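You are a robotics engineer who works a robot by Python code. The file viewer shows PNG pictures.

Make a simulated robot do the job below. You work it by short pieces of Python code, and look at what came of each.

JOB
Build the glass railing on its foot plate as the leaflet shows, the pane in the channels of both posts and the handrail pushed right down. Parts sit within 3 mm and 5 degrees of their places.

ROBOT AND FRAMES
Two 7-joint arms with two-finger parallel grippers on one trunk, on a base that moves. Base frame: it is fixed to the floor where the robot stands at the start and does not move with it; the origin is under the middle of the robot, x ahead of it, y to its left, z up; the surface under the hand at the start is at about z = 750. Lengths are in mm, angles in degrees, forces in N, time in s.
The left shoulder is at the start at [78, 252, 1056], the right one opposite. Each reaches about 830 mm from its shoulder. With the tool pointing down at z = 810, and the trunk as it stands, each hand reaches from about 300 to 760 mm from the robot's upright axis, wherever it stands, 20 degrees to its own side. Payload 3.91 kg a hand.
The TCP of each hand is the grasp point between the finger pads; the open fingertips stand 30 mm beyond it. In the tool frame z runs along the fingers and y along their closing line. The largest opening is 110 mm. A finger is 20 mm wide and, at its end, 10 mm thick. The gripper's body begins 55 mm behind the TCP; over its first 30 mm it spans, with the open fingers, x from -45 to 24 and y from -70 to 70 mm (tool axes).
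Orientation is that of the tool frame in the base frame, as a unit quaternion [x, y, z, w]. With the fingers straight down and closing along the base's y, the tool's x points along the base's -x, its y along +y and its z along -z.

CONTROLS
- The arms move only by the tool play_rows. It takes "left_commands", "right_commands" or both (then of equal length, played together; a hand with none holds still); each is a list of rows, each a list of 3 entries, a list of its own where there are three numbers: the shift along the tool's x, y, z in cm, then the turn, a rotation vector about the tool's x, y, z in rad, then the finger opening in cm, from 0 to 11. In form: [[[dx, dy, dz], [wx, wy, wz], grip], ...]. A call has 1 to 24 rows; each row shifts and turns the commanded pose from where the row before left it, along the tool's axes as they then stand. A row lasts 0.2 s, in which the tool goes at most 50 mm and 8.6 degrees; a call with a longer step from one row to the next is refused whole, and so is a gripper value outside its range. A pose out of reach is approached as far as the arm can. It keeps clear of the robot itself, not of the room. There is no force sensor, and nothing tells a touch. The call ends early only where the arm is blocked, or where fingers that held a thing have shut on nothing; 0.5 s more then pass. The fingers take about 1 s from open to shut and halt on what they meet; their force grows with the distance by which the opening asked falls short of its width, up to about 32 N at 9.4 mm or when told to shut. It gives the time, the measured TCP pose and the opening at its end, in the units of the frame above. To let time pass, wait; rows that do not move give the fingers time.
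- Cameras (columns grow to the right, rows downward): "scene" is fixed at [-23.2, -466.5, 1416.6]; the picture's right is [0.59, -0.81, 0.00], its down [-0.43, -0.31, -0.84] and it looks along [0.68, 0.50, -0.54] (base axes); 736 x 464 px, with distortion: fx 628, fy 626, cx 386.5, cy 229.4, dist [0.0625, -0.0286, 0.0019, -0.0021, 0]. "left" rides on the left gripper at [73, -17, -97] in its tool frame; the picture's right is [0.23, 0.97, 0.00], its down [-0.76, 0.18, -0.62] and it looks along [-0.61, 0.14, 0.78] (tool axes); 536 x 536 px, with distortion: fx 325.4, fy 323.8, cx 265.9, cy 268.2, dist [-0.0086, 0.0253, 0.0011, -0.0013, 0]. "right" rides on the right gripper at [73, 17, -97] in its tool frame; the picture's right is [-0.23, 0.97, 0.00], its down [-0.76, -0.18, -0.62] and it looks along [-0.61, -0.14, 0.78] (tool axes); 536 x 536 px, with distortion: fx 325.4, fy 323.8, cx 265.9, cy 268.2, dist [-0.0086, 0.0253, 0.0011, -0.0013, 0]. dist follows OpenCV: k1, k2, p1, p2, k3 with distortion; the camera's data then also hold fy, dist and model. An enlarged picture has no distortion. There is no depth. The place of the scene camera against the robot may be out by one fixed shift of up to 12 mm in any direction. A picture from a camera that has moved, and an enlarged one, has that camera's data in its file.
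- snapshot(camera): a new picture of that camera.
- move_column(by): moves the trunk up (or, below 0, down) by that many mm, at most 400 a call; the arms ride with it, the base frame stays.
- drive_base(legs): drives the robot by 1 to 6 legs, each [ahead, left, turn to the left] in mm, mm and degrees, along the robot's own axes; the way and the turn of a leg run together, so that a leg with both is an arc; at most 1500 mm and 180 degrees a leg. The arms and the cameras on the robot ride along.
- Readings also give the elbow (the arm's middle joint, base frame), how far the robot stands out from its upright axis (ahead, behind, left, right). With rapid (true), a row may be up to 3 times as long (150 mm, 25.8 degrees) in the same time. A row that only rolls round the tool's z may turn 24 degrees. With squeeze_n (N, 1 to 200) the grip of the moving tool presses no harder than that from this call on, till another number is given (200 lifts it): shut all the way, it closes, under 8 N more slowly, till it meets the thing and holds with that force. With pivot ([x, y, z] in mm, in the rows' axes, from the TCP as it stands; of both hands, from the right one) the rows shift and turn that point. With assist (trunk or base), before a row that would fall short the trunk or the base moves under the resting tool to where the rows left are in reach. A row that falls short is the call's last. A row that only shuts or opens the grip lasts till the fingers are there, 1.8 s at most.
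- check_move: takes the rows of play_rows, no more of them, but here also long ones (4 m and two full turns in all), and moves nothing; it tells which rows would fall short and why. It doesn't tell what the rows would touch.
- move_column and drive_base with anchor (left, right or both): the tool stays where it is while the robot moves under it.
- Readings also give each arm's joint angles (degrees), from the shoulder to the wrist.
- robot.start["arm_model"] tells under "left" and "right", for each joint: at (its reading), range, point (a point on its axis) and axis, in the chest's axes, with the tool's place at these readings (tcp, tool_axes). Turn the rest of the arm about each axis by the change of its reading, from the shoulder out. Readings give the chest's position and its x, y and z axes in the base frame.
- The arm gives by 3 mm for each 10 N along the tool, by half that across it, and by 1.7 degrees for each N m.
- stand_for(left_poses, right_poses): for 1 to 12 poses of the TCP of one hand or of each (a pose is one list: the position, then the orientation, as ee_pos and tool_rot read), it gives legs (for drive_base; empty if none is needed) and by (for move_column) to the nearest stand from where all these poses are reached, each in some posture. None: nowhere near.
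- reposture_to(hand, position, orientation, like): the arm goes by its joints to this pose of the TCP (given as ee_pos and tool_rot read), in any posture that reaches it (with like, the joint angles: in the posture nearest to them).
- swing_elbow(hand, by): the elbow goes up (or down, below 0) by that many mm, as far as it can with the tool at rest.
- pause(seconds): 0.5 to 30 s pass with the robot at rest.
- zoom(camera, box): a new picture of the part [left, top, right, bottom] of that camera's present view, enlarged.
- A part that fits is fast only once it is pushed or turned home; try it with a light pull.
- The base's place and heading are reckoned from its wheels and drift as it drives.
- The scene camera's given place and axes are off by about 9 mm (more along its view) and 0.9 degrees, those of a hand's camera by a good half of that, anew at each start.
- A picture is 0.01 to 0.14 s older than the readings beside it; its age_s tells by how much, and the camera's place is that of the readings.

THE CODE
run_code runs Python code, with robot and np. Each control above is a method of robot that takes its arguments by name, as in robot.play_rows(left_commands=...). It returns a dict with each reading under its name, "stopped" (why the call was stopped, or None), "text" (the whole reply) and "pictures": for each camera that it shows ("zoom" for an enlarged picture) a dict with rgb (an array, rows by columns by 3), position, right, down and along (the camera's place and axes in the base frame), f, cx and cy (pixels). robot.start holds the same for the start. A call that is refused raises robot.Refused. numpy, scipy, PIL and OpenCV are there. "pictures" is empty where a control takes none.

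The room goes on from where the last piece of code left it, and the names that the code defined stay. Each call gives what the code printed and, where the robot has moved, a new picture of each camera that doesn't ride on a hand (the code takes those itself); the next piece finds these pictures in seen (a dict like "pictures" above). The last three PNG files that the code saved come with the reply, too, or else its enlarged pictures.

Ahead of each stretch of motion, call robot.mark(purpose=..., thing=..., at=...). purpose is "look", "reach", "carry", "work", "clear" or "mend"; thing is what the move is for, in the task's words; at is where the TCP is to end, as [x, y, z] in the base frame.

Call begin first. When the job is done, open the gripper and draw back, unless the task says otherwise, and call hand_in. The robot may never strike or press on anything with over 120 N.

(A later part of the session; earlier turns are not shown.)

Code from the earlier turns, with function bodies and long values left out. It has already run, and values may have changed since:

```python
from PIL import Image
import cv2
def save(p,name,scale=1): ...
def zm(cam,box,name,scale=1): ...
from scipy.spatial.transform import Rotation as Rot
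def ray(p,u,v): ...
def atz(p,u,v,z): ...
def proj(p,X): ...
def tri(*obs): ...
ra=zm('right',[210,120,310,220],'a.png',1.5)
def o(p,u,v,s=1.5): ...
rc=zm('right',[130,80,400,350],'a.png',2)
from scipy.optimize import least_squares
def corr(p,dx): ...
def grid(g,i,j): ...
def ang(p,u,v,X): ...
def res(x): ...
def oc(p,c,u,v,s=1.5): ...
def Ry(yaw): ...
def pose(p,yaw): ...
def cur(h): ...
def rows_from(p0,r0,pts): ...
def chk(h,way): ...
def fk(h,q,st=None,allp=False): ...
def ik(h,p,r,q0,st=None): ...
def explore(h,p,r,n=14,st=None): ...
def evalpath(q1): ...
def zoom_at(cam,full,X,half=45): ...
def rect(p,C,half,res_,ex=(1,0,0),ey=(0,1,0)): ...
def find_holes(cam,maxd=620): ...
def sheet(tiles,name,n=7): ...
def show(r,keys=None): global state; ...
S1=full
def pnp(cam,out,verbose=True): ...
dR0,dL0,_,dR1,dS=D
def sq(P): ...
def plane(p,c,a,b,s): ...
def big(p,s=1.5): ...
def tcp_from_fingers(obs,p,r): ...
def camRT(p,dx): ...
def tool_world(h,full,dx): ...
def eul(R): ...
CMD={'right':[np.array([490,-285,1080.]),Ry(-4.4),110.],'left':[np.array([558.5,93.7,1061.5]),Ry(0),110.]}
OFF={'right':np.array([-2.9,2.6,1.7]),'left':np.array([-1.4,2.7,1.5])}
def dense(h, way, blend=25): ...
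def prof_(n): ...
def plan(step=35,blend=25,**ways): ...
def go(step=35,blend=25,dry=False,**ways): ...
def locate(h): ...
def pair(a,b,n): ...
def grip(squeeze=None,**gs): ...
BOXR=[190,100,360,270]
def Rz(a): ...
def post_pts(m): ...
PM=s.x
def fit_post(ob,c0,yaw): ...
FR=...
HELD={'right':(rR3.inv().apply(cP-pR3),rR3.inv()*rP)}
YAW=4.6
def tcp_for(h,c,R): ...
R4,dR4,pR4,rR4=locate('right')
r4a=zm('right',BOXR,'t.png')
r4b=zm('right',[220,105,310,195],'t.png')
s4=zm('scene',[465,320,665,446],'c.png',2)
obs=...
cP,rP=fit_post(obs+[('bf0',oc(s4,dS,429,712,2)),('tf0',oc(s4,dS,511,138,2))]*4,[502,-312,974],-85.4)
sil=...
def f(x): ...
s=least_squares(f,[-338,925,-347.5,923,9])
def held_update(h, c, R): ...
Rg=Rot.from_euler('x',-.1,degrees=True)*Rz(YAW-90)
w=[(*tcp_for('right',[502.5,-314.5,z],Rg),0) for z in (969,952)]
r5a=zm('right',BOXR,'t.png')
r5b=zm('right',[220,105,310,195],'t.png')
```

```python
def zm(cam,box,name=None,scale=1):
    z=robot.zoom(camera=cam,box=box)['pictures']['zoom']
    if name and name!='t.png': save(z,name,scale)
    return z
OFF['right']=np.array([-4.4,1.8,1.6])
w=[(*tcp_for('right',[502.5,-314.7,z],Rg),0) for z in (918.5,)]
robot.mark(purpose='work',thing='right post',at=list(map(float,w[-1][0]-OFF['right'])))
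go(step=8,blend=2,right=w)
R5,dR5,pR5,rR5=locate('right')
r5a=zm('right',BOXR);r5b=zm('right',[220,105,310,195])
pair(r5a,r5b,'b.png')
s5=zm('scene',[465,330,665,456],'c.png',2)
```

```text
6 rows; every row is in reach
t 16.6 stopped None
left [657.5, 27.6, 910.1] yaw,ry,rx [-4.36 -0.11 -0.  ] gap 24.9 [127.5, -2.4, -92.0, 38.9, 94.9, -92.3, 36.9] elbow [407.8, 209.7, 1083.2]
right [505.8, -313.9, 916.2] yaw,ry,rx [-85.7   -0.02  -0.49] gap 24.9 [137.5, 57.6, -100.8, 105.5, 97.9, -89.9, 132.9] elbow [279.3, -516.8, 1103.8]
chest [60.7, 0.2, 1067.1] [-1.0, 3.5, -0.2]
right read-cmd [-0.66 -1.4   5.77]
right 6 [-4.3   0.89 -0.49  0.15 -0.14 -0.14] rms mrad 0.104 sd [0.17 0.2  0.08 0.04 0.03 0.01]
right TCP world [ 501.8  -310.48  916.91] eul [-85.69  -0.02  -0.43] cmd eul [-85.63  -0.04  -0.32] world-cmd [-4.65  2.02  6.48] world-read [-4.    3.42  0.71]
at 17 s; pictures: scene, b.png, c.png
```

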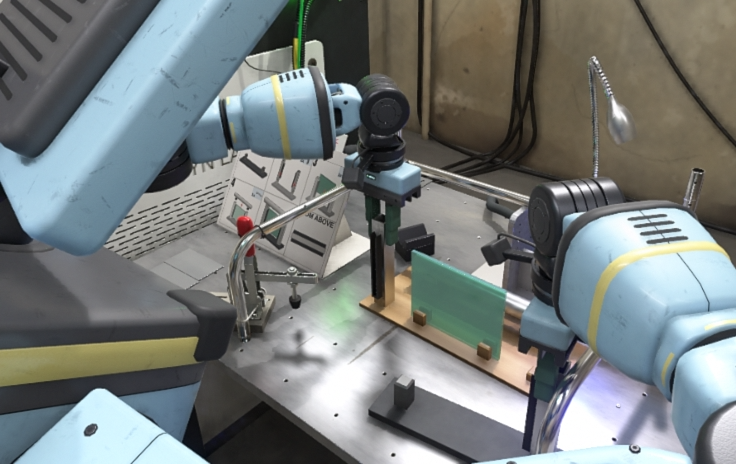

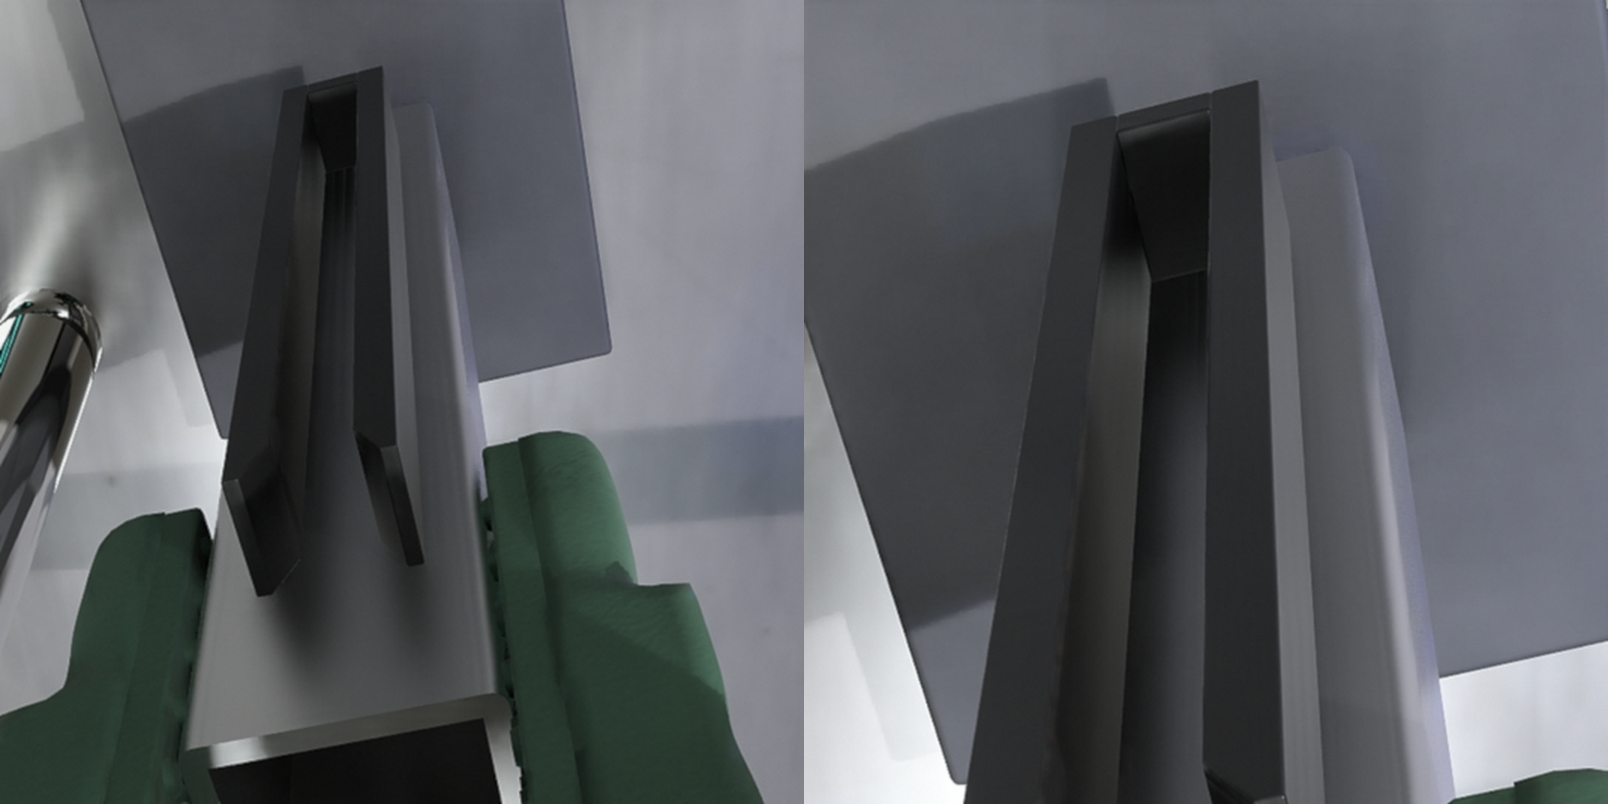

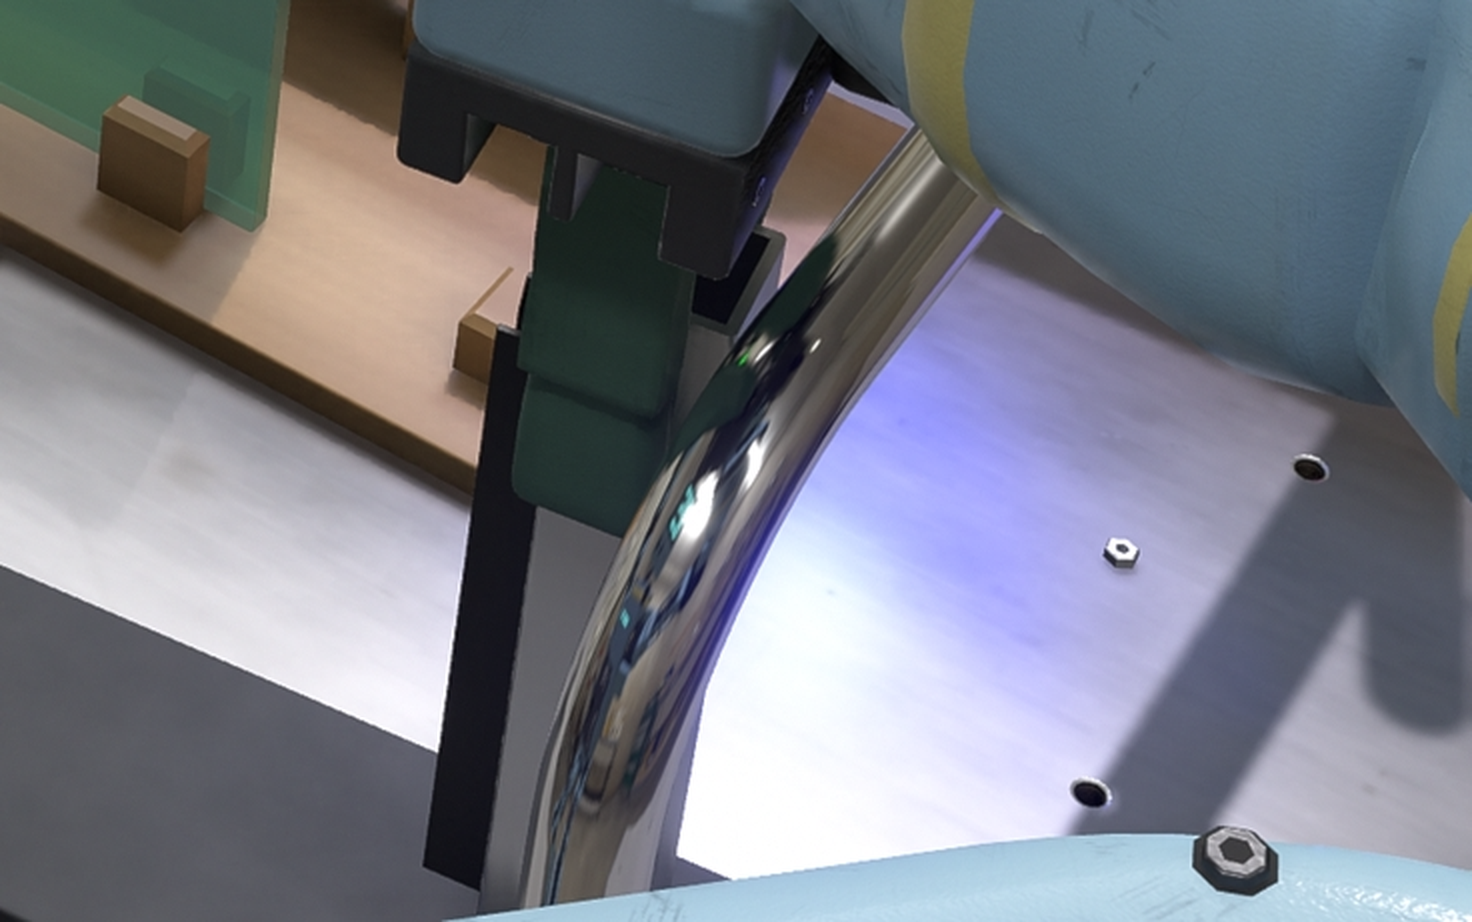

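```python
w=[(*tcp_for('right',[502.7,-314.8,926.0],Rg),0)]
robot.mark(purpose='work',thing='right post',at=list(map(float,w[-1][0]-OFF['right'])))
go(step=5,blend=2,right=w)
R6,dR6,pR6,rR6=locate('right')
r6a=zm('right',BOXR);r6b=zm('right',[220,105,310,195])
pair(r6a,r6b,'b.png')
s6=zm('scene',[465,330,665,456],'c.png',2)
```

```text
2 rows; every row is in reach
t 17.6 stopped None
left [658.0, 27.7, 910.0] yaw,ry,rx [-4.47  0.12 -0.22] gap 24.9 [127.6, -2.5, -92.0, 38.7, 95.0, -92.5, 36.8] elbow [407.8, 209.7, 1083.2]
right [505.4, -313.6, 916.4] yaw,ry,rx [-85.7   -0.01  -0.32] gap 24.5 [137.6, 57.7, -100.6, 105.6, 98.0, -90.1, 132.8] elbow [273.8, -518.1, 1102.6]
chest [61.4, -0.4, 1067.2] [-1.0, 3.5, -0.2]
right read-cmd [-1.26 -1.   -1.53]
right 6 [-4.12  0.53 -0.78  0.15 -0.23 -0.09] rms mrad 0.117 sd [0.19 0.22 0.08 0.04 0.03 0.02]
right TCP world [ 502.19 -310.98  918.17] eul [-85.63   0.    -0.31] cmd eul [-85.63  -0.04  -0.32] world-cmd [-4.47  1.62  0.24] world-read [-3.21  2.62  1.77]
at 18 s; pictures: scene, b.png, c.png
```

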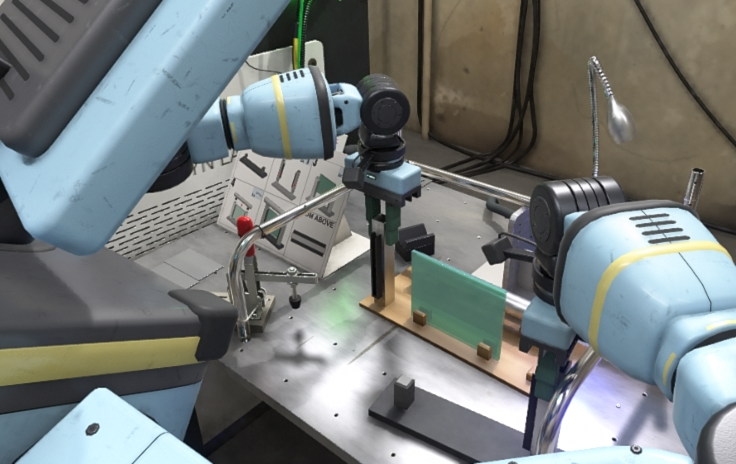

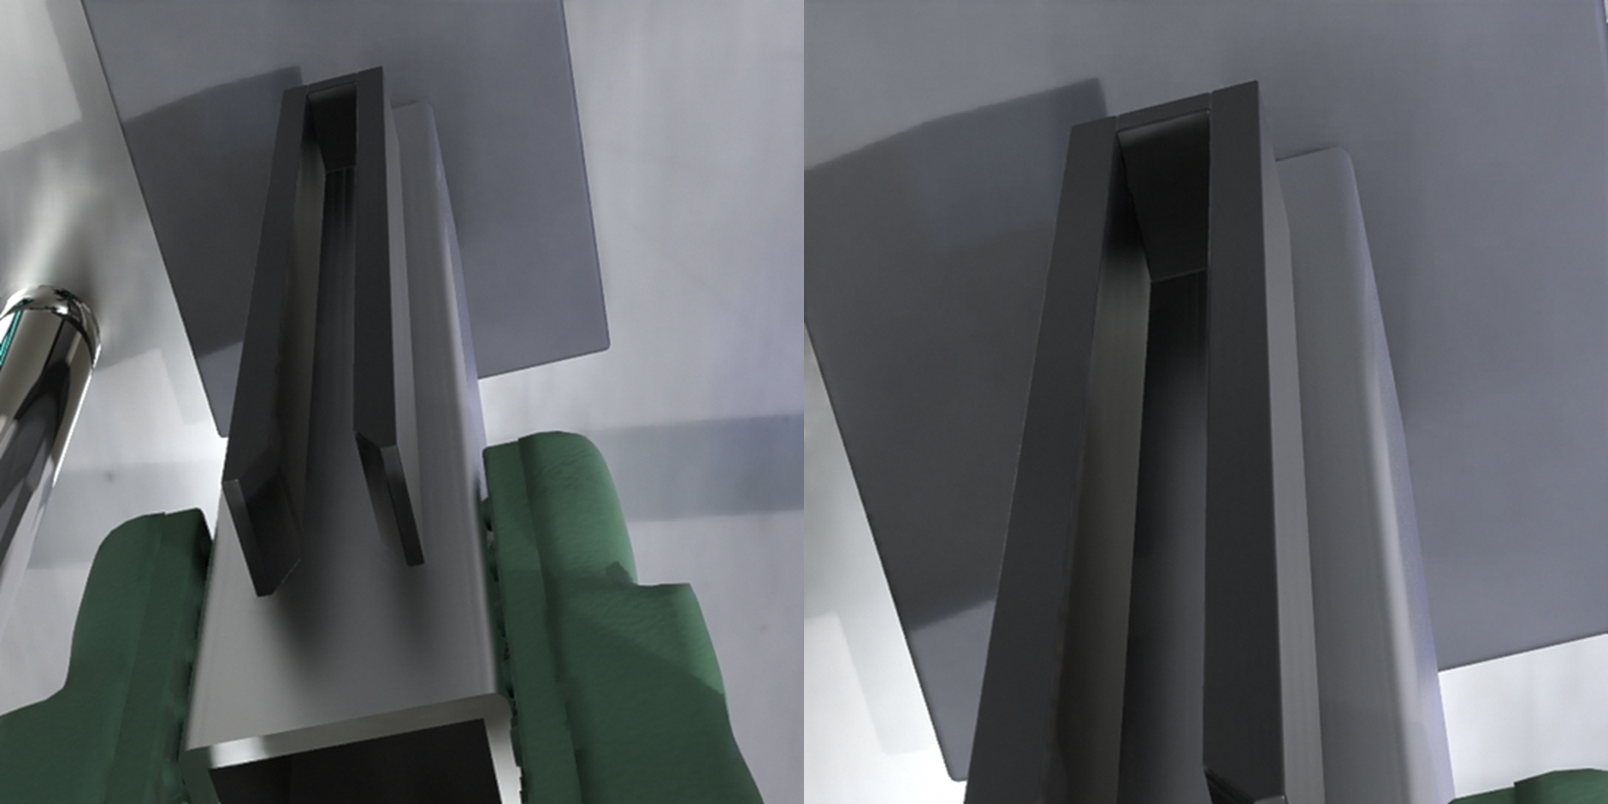

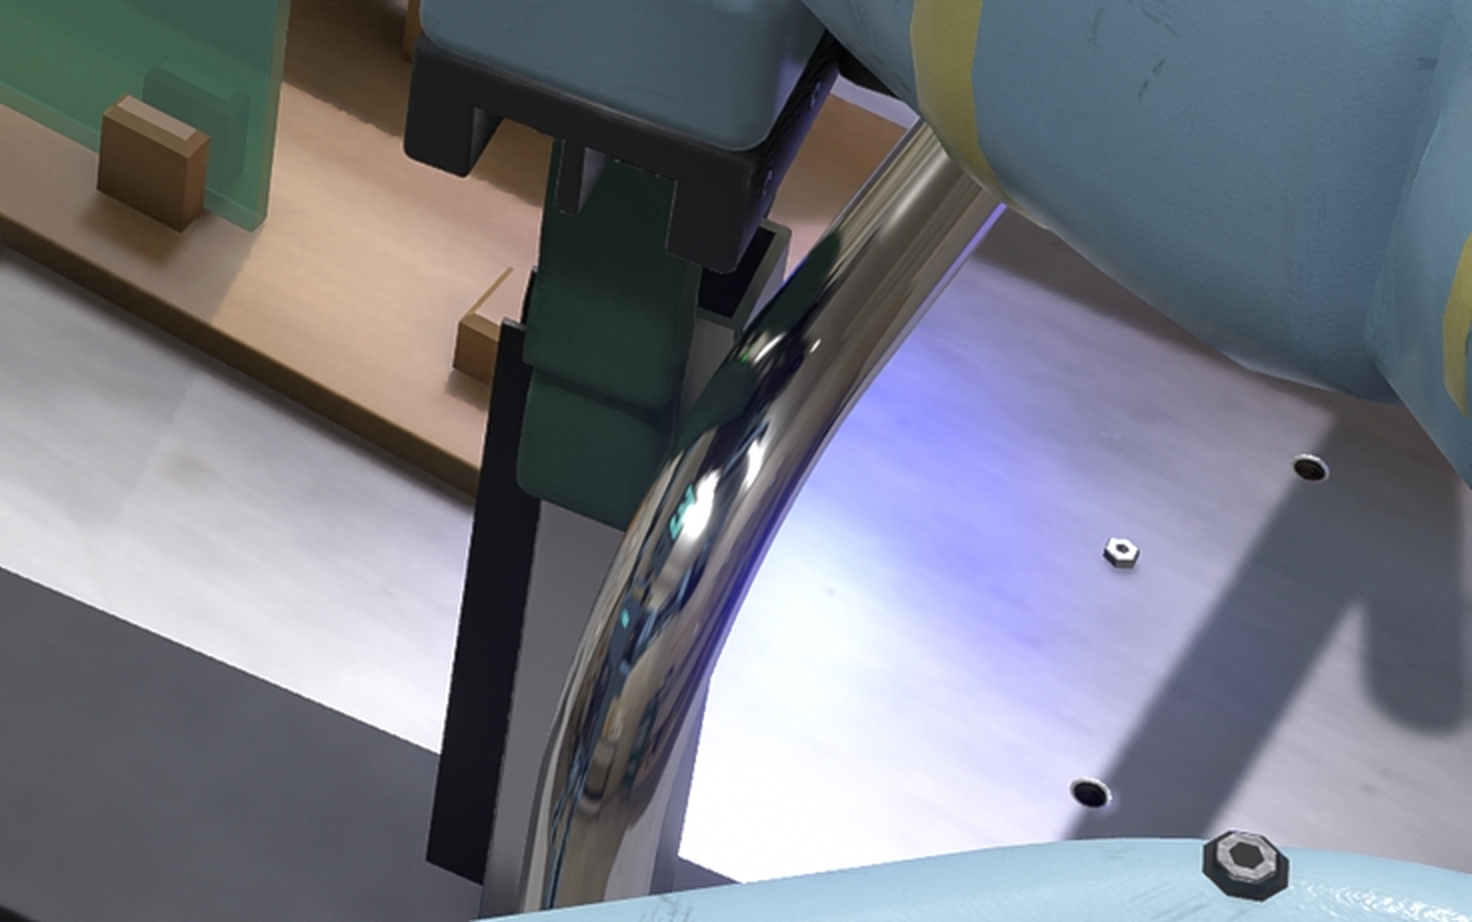

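```python
w=[(*tcp_for('right',[502.7,-314.8,929.0],Rg),0)]
robot.mark(purpose='work',thing='right post',at=list(map(float,w[-1][0]-OFF['right'])))
go(step=5,blend=2,right=w)
R7,dR7,pR7,rR7=locate('right')
r7a=zm('right',BOXR);r7b=zm('right',[220,105,310,195])
pair(r7a,r7b,'b.png')
s7=zm('scene',[465,330,665,456],'c.png',2)
s7b=zoom_at('scene',S1,[488,-125,790],38);save(s7b,'a.png',1.5)
```

```text
1 rows; every row is in reach
t 18.2 stopped None
left [657.9, 27.7, 910.0] yaw,ry,rx [-4.47  0.12 -0.22] gap 24.9 [127.6, -2.5, -92.0, 38.8, 95.0, -92.5, 36.8] elbow [407.8, 209.7, 1083.2]
right [505.2, -313.3, 920.3] yaw,ry,rx [-85.7   -0.01  -0.16] gap 24.5 [137.8, 57.7, -100.3, 105.4, 98.4, -90.5, 132.6] elbow [276.0, -521.0, 1104.5]
chest [61.3, -0.3, 1067.2] [-1.0, 3.5, -0.2]
right read-cmd [-1.46 -0.7  -0.63]
right 6 [-4.49  0.64 -2.15  0.13 -0.07 -0.13] rms mrad 0.113 sd [0.18 0.22 0.08 0.04 0.03 0.01]
right TCP world [ 502.31 -311.27  922.19] eul [-85.64   0.02  -0.21] cmd eul [-85.63  -0.04  -0.32] world-cmd [-4.34  1.33  1.26] world-read [-2.89  2.03  1.89]
at 18 s; pictures: scene, b.png, c.png, a.png
```

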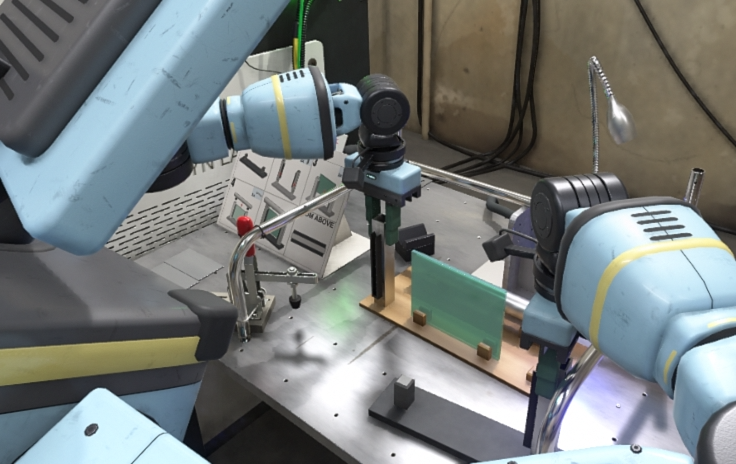

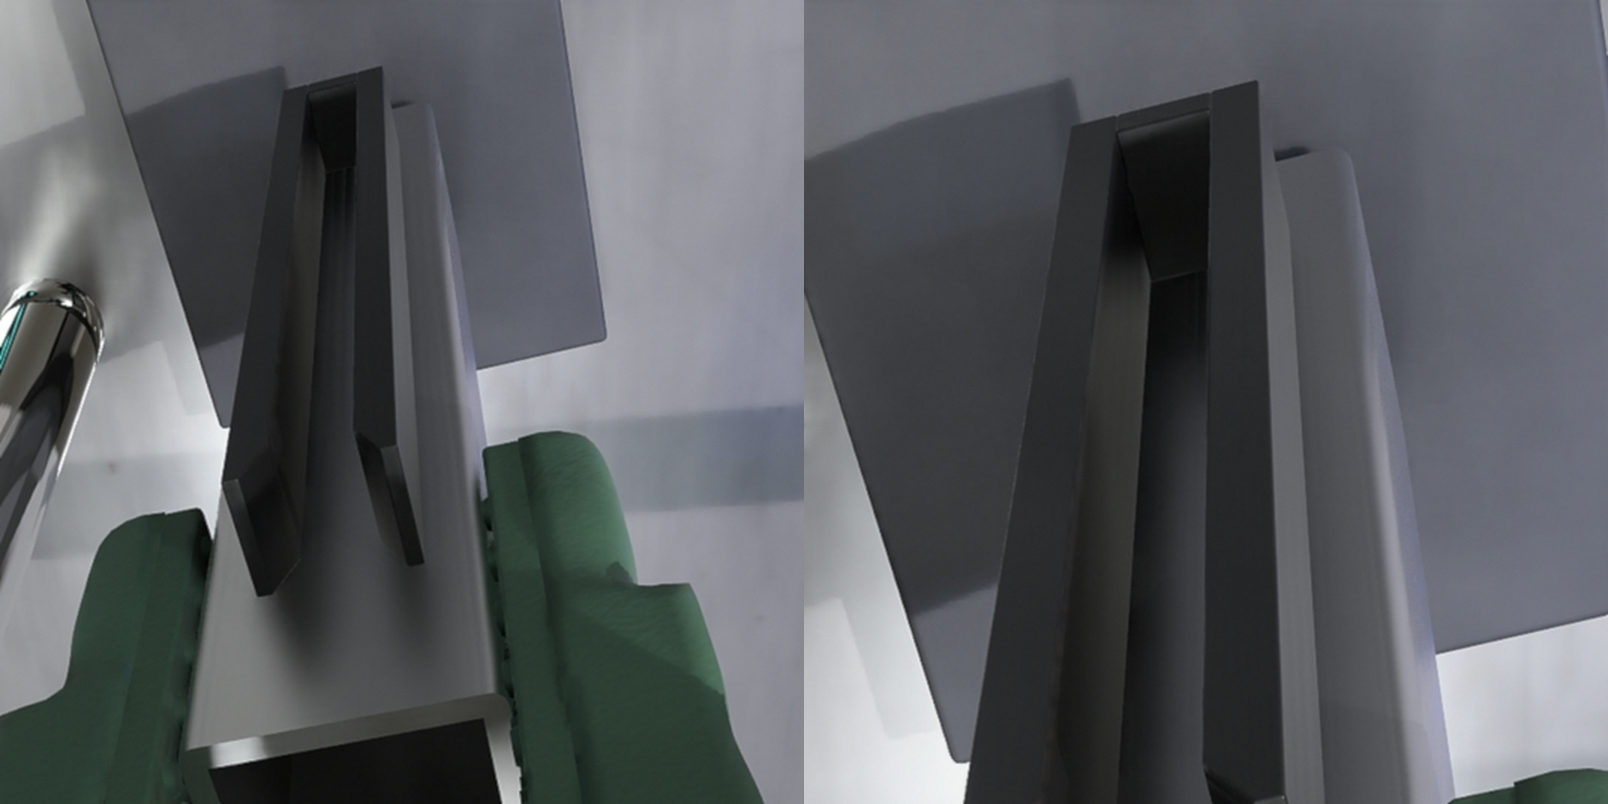

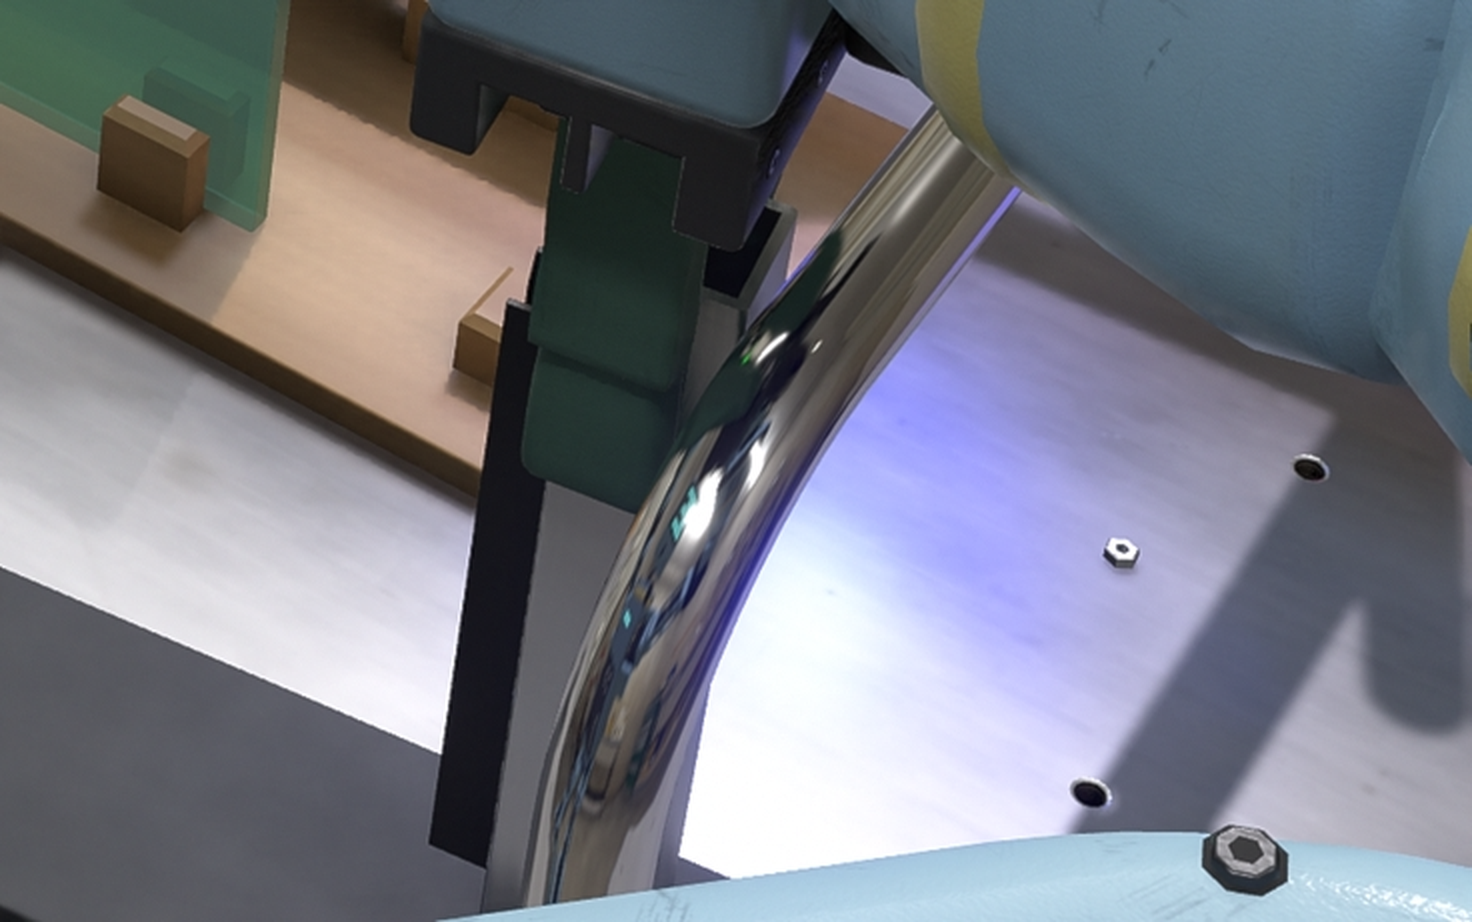

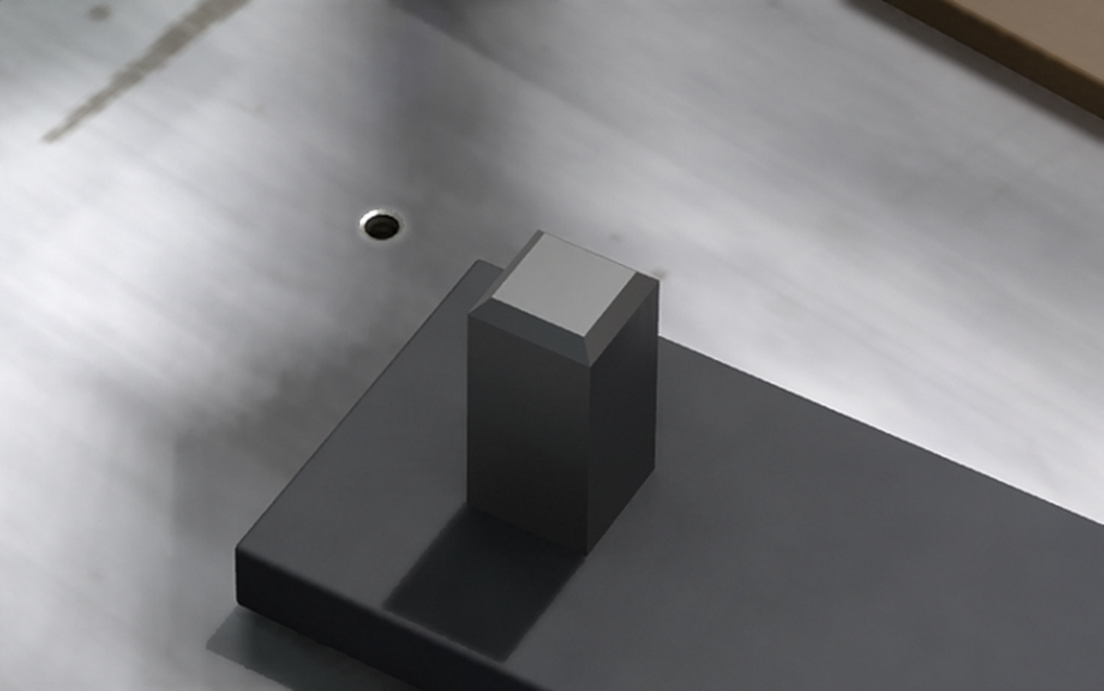

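```python
def edge_v(p,u,v0,v1):
    g=np.asarray(p['rgb']).astype(float).mean(2)[v0:v1,u-3:u+4].mean(1);d=np.abs(np.diff(g));k=d.argmax();sl=slice(max(k-3,0),k+4)
    return v0+.5+(np.arange(len(d))[sl]*d[sl]).sum()/d[sl].sum()
for nm,p in(('s4',s4),('s5',s5),('s6',s6),('s7',s7)):
    pc=corr(p,dS);out=[]
    for y in(-205,-250):
        u,v=proj(pc,[519+(-88-y)*.08,y,763])[0];u=int(round(u));out.append(atz(pc,u,edge_v(p,u,int(v)-10,int(v)+10),763))
    print(nm,out,[round(q[0]-(519+(-88-q[1])*.08),2) for q in out])
def crop(p,X,h=40,s=6):
    u,v=proj(corr(p,dS),X)[0];u=int(u);v=int(v)
    return cv2.resize(np.asarray(p['rgb']).astype(np.uint8)[v-h:v+h//2,u-h:u+h],None,fx=s,fy=s,interpolation=cv2.INTER_CUBIC)
Image.fromarray(np.vstack([np.hstack([crop(p,X) for p in(s5,s6,s7)]) for X in([493.5,-292,903],[493.5,-292,783])])).save('a.png')
```

```text
s4 [array([ 527.77, -205.22,  763.  ]), array([ 531.39, -250.43,  763.  ])] [np.float64(-0.61), np.float64(-0.6)]
s5 [array([ 528.35, -205.02,  763.  ]), array([ 531.74, -249.94,  763.  ])] [np.float64(-0.01), np.float64(-0.21)]
s6 [array([ 527.94, -205.25,  763.  ]), array([ 531.55, -250.04,  763.  ])] [np.float64(-0.44), np.float64(-0.42)]
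s7 [array([ 527.97, -205.23,  763.  ]), array([ 531.54, -250.05,  763.  ])] [np.float64(-0.41), np.float64(-0.43)]
at 18 s; pictures: a.png
```

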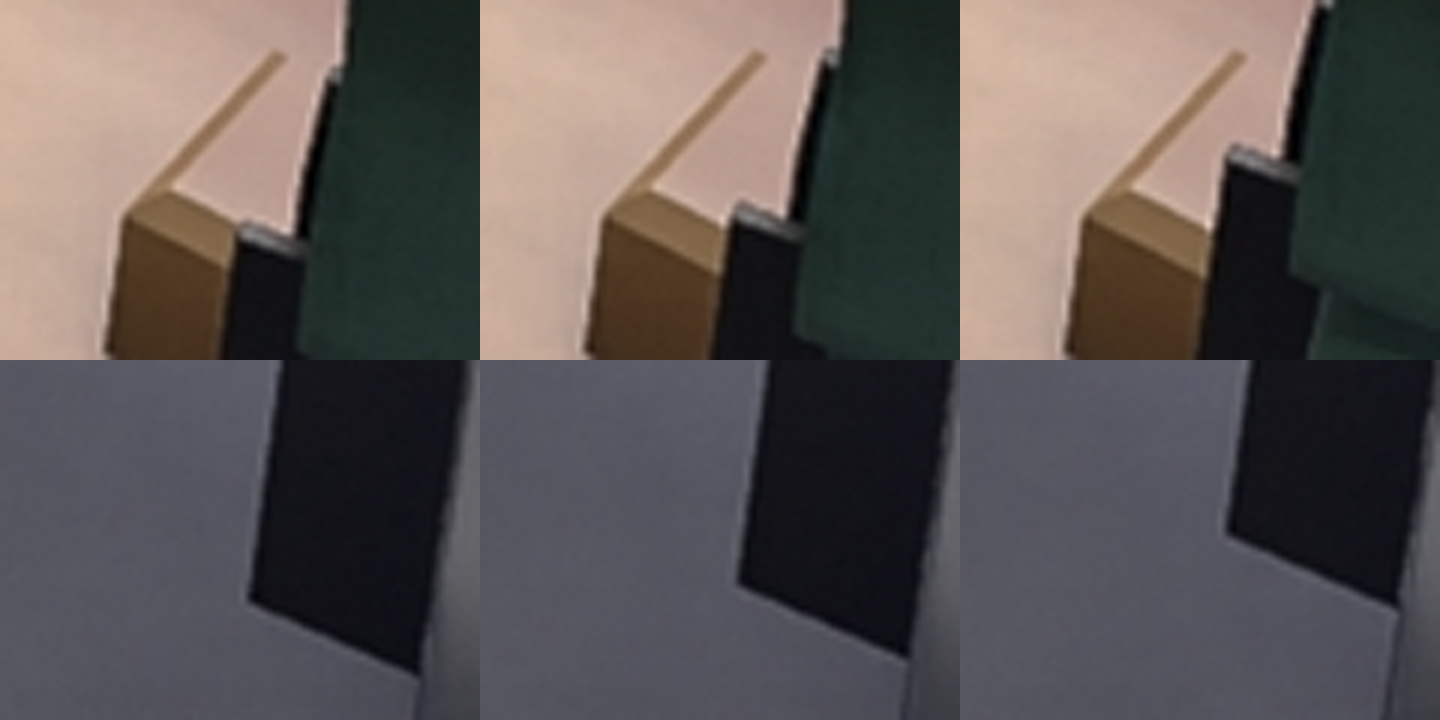

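```python
w=[(*tcp_for('right',[502.7,-314.7,965.5],Rg),0)]
robot.mark(purpose='work',thing='right post',at=list(map(float,w[-1][0]-OFF['right'])))
go(step=20,blend=2,right=w)
w=[(*tcp_for('right',[502.7,-314.7,914.0],Rg),0)]
robot.mark(purpose='work',thing='right post',at=list(map(float,w[-1][0]-OFF['right'])))
go(step=8,blend=2,right=w)
R8,dR8,pR8,rR8=locate('right')
r8a=zm('right',BOXR);r8b=zm('right',[220,105,310,195])
pair(r8a,r8b,'b.png')
s8=zm('scene',[465,330,665,456])
Image.fromarray(np.vstack([np.hstack([crop(p,X) for p in(s5,s6,s8)]) for X in([493.5,-292,903],[493.5,-292,783])])).save('a.png')
```

```text
2 rows; every row is in reach
t 19.1 stopped None
left [658.0, 27.7, 910.0] yaw,ry,rx [-4.47  0.12 -0.11] gap 24.9 [127.6, -2.5, -92.0, 38.7, 95.0, -92.5, 36.8] elbow [407.8, 209.7, 1083.2]
right [505.9, -313.9, 958.3] yaw,ry,rx [-85.54  -0.17  -0.32] gap 24.5 [140.7, 57.0, -97.7, 104.1, 100.9, -95.0, 132.5] elbow [275.6, -516.9, 1116.6]
chest [61.3, -0.4, 1067.3] [-1.0, 3.5, -0.2]
right read-cmd [-0.76 -1.4   0.87]
9 rows; every row is in reach
t 21.1 stopped None
left [657.3, 27.9, 910.1] yaw,ry,rx [-4.47 -0.11 -0.23] gap 24.9 [127.4, -2.4, -92.0, 38.9, 94.9, -92.2, 36.8] elbow [407.8, 209.7, 1083.2]
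right [504.8, -312.8, 915.6] yaw,ry,rx [-85.54  -0.02  -0.49] gap 24.6 [137.1, 57.6, -100.7, 105.6, 97.5, -89.9, 132.9] elbow [279.8, -517.9, 1104.7]
chest [60.9, 0.3, 1067.1] [-1.0, 3.5, -0.2]
right read-cmd [-1.86 -0.3   9.67]
right 6 [-4.51 -0.22 -1.43  0.26 -0.17 -0.13] rms mrad 0.111 sd [0.16 0.19 0.08 0.04 0.03 0.01]
right TCP world [ 501.71 -310.37  916.89] eul [-85.65  -0.16  -0.57] cmd eul [-85.63  -0.04  -0.32] world-cmd [-4.95  2.14 10.96] world-read [-3.09  2.43  1.29]
at 21 s; pictures: scene, b.png, a.png
```

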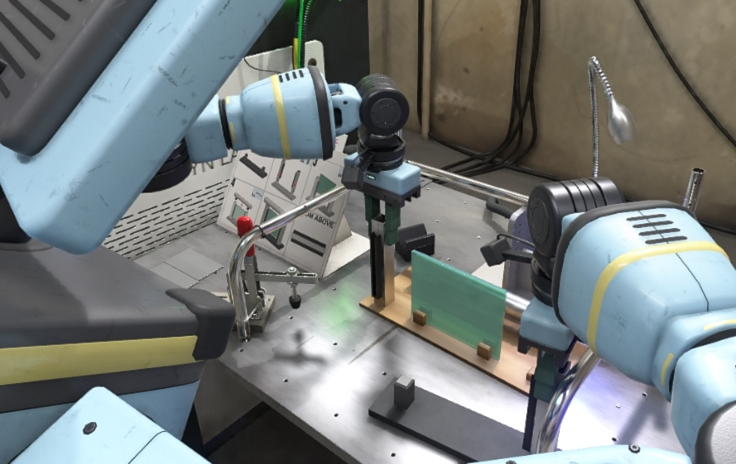

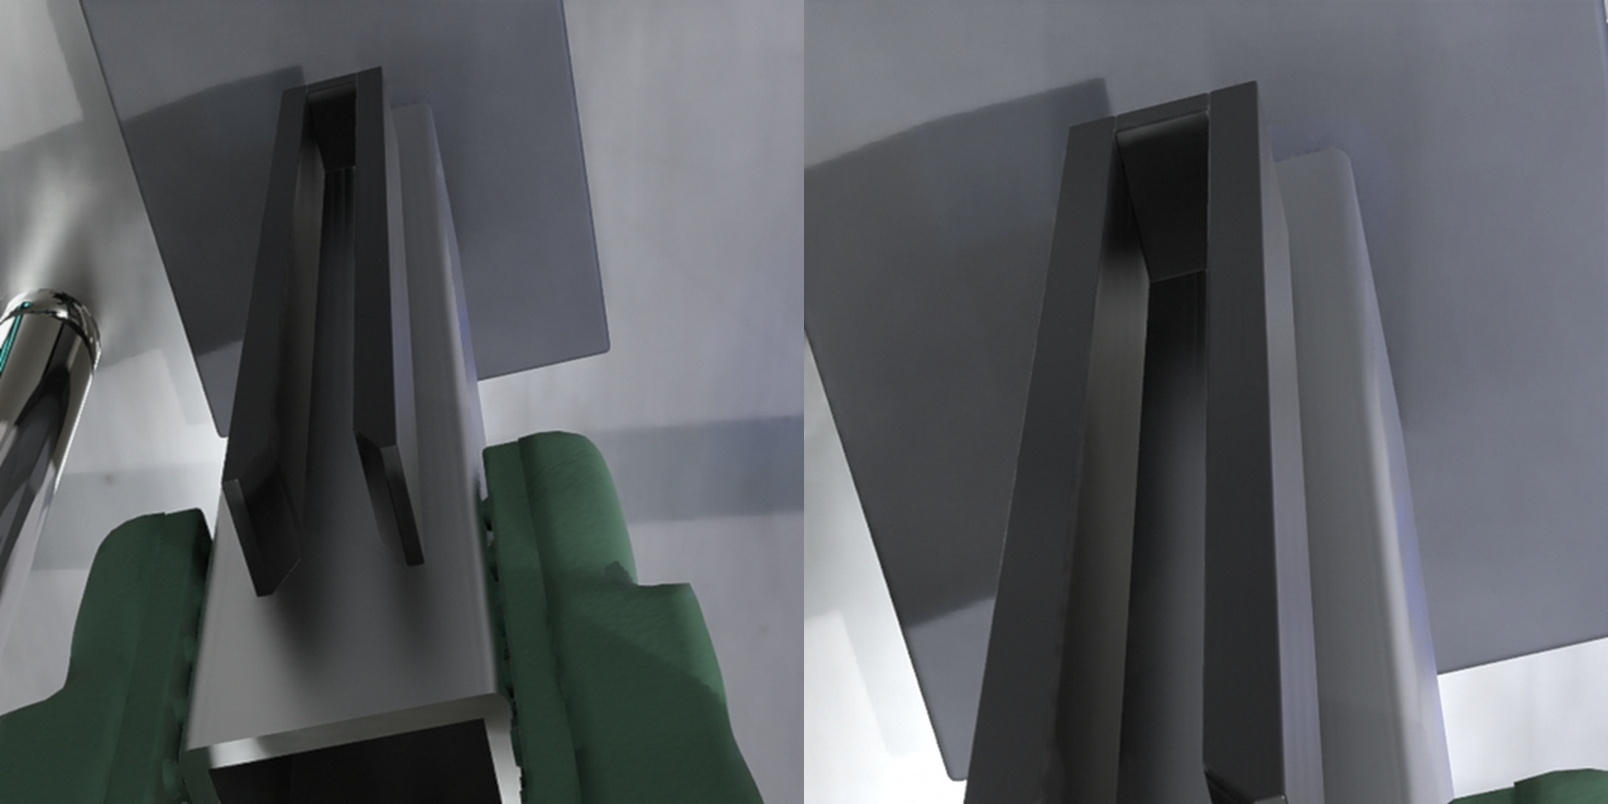

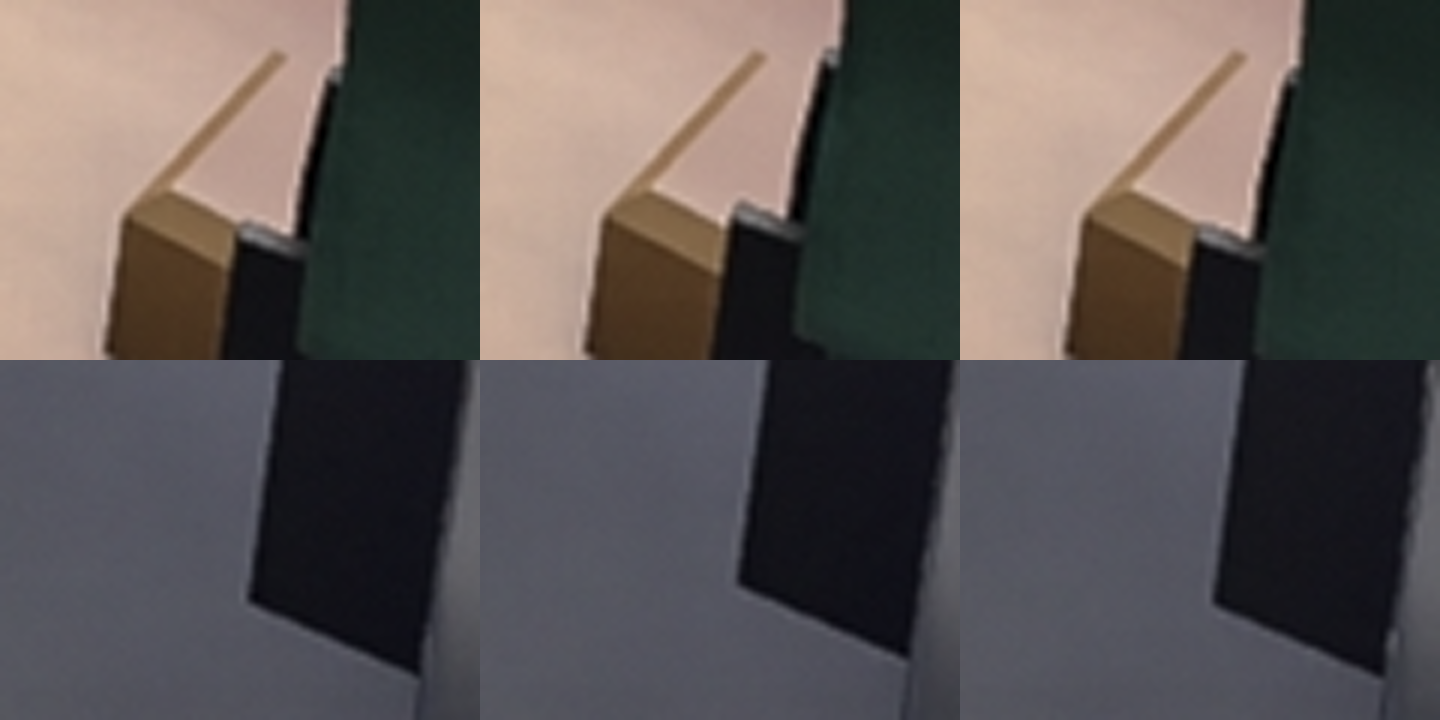

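```python
w=[(*tcp_for('right',[502.7,-314.8,926.0],Rg),0)]
robot.mark(purpose='work',thing='right post',at=list(map(float,w[-1][0]-OFF['right'])))
go(step=4,blend=2,right=w)
R9,dR9,pR9,rR9=locate('right')
r9a=zm('right',BOXR);r9b=zm('right',[220,105,310,195])
pair(r9a,r9b,'b.png')
s9=zm('scene',[465,330,665,456])
Image.fromarray(np.vstack([np.hstack([crop(p,X) for p in(s8,s6,s9)]) for X in([493.5,-292,903],[493.5,-292,783])])).save('a.png')
def plate_edge(p):
    pc=corr(p,dS);out=[]
    for y in(-205,-250):
        u,v=proj(pc,[519+(-88-y)*.08,y,763])[0];u=int(round(u));out.append(atz(pc,u,edge_v(p,u,int(v)-14,int(v)+10),763))
    return [round(float(q[0]-(519+(-88-q[1])*.08)),2) for q in out]
print(plate_edge(s8),plate_edge(s9))
```

```text
5 rows; every row is in reach
t 22.3 stopped None
left [657.7, 27.8, 910.0] yaw,ry,rx [-4.36  0.   -0.11] gap 24.9 [127.4, -2.4, -92.0, 38.9, 94.9, -92.4, 36.9] elbow [407.8, 209.7, 1083.2]
right [507.1, -314.2, 915.8] yaw,ry,rx [-85.54   0.07  -0.41] gap 24.5 [137.2, 57.7, -100.3, 105.6, 97.7, -90.2, 132.9] elbow [279.8, -517.9, 1104.7]
chest [60.9, -0.8, 1067.9] [-1.0, 3.5, -0.2]
right read-cmd [ 0.44 -1.6  -2.13]
right 6 [-4.02  0.23 -2.16  0.22 -0.17 -0.14] rms mrad 0.096 sd [0.17 0.18 0.07 0.04 0.03 0.01]
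right TCP world [ 502.31 -310.68  918.08] eul [-85.64  -0.04  -0.42] cmd eul [-85.63  -0.04  -0.32] world-cmd [-4.34  1.93  0.15] world-read [-4.79  3.52  2.28]
[0.19, -0.03] [-0.25, -0.34]
at 22 s; pictures: scene, b.png, a.png
```

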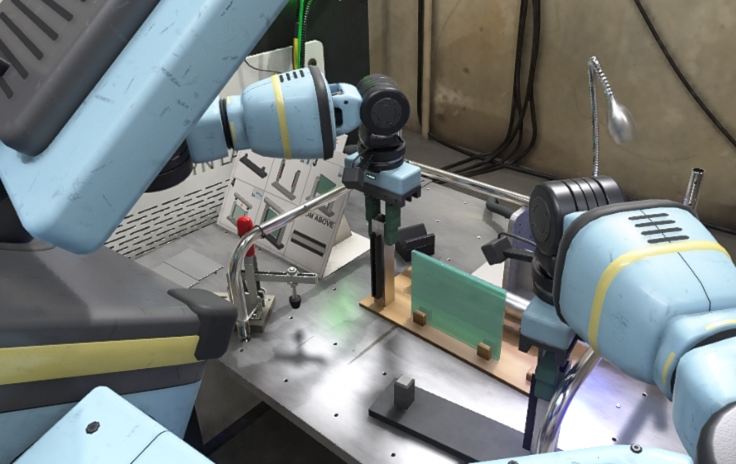

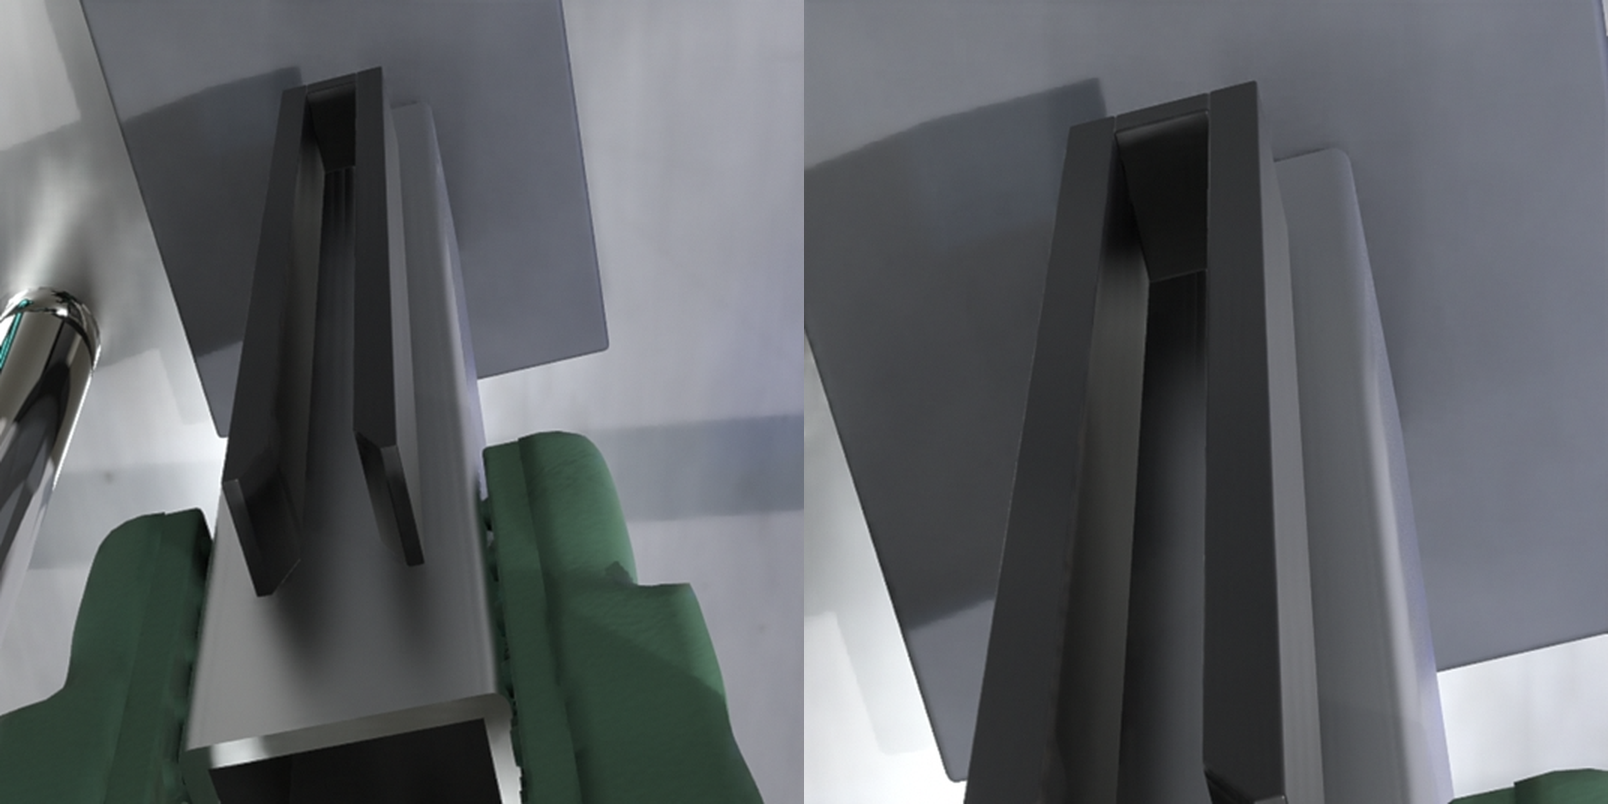

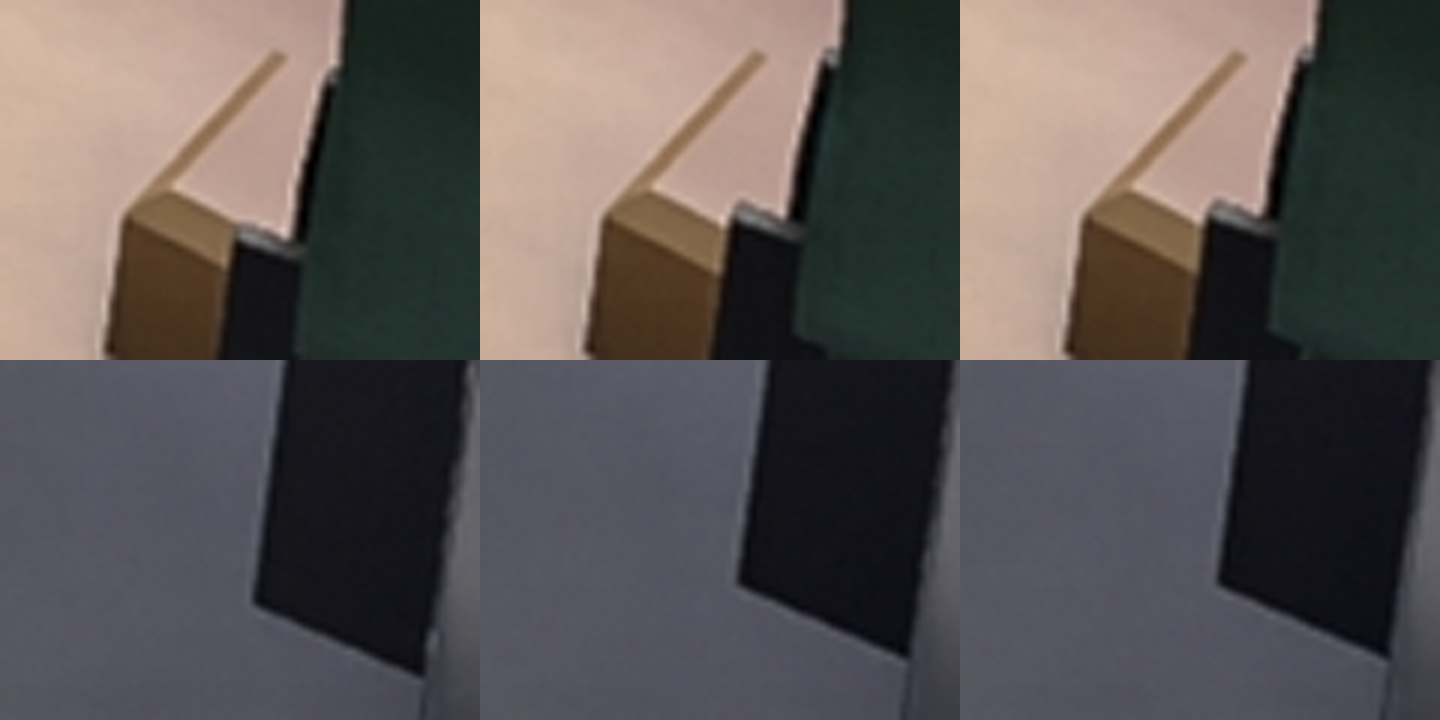

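```python
w=[(*tcp_for('right',[502.8,-314.8,920.5],Rg),0)]
robot.mark(purpose='work',thing='right post',at=list(map(float,w[-1][0]-OFF['right'])))
go(step=4,blend=2,right=w)
robot.mark(purpose='clear',thing='right post',at=[579,-362,983])
grip(right=36)
p=CMD['right'][0]+OFF['right']
go(step=32,blend=15,right=[([p[0],p[1]+1,985],-85.6,36),([575,-360,985],-90,36)]);
```

```text
2 rows; every row is in reach
t 23.1 stopped None
left [657.5, 27.8, 910.0] yaw,ry,rx [-4.36  0.   -0.11] gap 24.9 [127.4, -2.4, -92.0, 39.0, 94.9, -92.3, 36.9] elbow [407.8, 209.7, 1083.2]
right [505.9, -312.9, 916.4] yaw,ry,rx [-85.54   0.14  -0.49] gap 24.5 [136.9, 57.5, -100.3, 105.4, 97.6, -90.2, 132.9] elbow [279.8, -517.9, 1104.7]
chest [60.4, -0.6, 1068.1] [-1.0, 3.5, -0.2]
right read-cmd [-0.86 -0.3   3.97]
t 24.0 stopped None
left [657.7, 27.8, 910.0] yaw,ry,rx [-4.36  0.   -0.11] gap 24.9 [127.4, -2.4, -92.0, 38.9, 94.9, -92.4, 36.9] elbow [407.8, 209.7, 1083.2]
right [507.1, -313.4, 912.0] yaw,ry,rx [-85.54  -0.01  -0.32] gap 35.8 [136.6, 57.6, -100.4, 105.6, 97.3, -89.6, 132.9] elbow [276.5, -518.1, 1099.5]
chest [60.8, -0.7, 1067.9] [-1.0, 3.5, -0.2]
7 rows; every row is in reach
t 25.8 stopped None
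left [657.7, 27.9, 910.0] yaw,ry,rx [-4.36  0.   -0.11] gap 24.9 [127.8, -2.3, -91.9, 39.1, 95.0, -92.6, 37.0] elbow [405.2, 208.1, 1082.3]
right [579.2, -361.0, 983.4] yaw,ry,rx [-89.84   0.16  -0.  ] gap 35.8 [141.2, 50.4, -98.1, 80.9, 100.6, -98.1, 120.2] elbow [300.5, -490.7, 1124.9]
chest [61.2, -0.3, 1066.1] [-1.0, 3.5, -0.2]
right read-cmd [-0.2  0.8 -0. ]
at 26 s; pictures: scene
```

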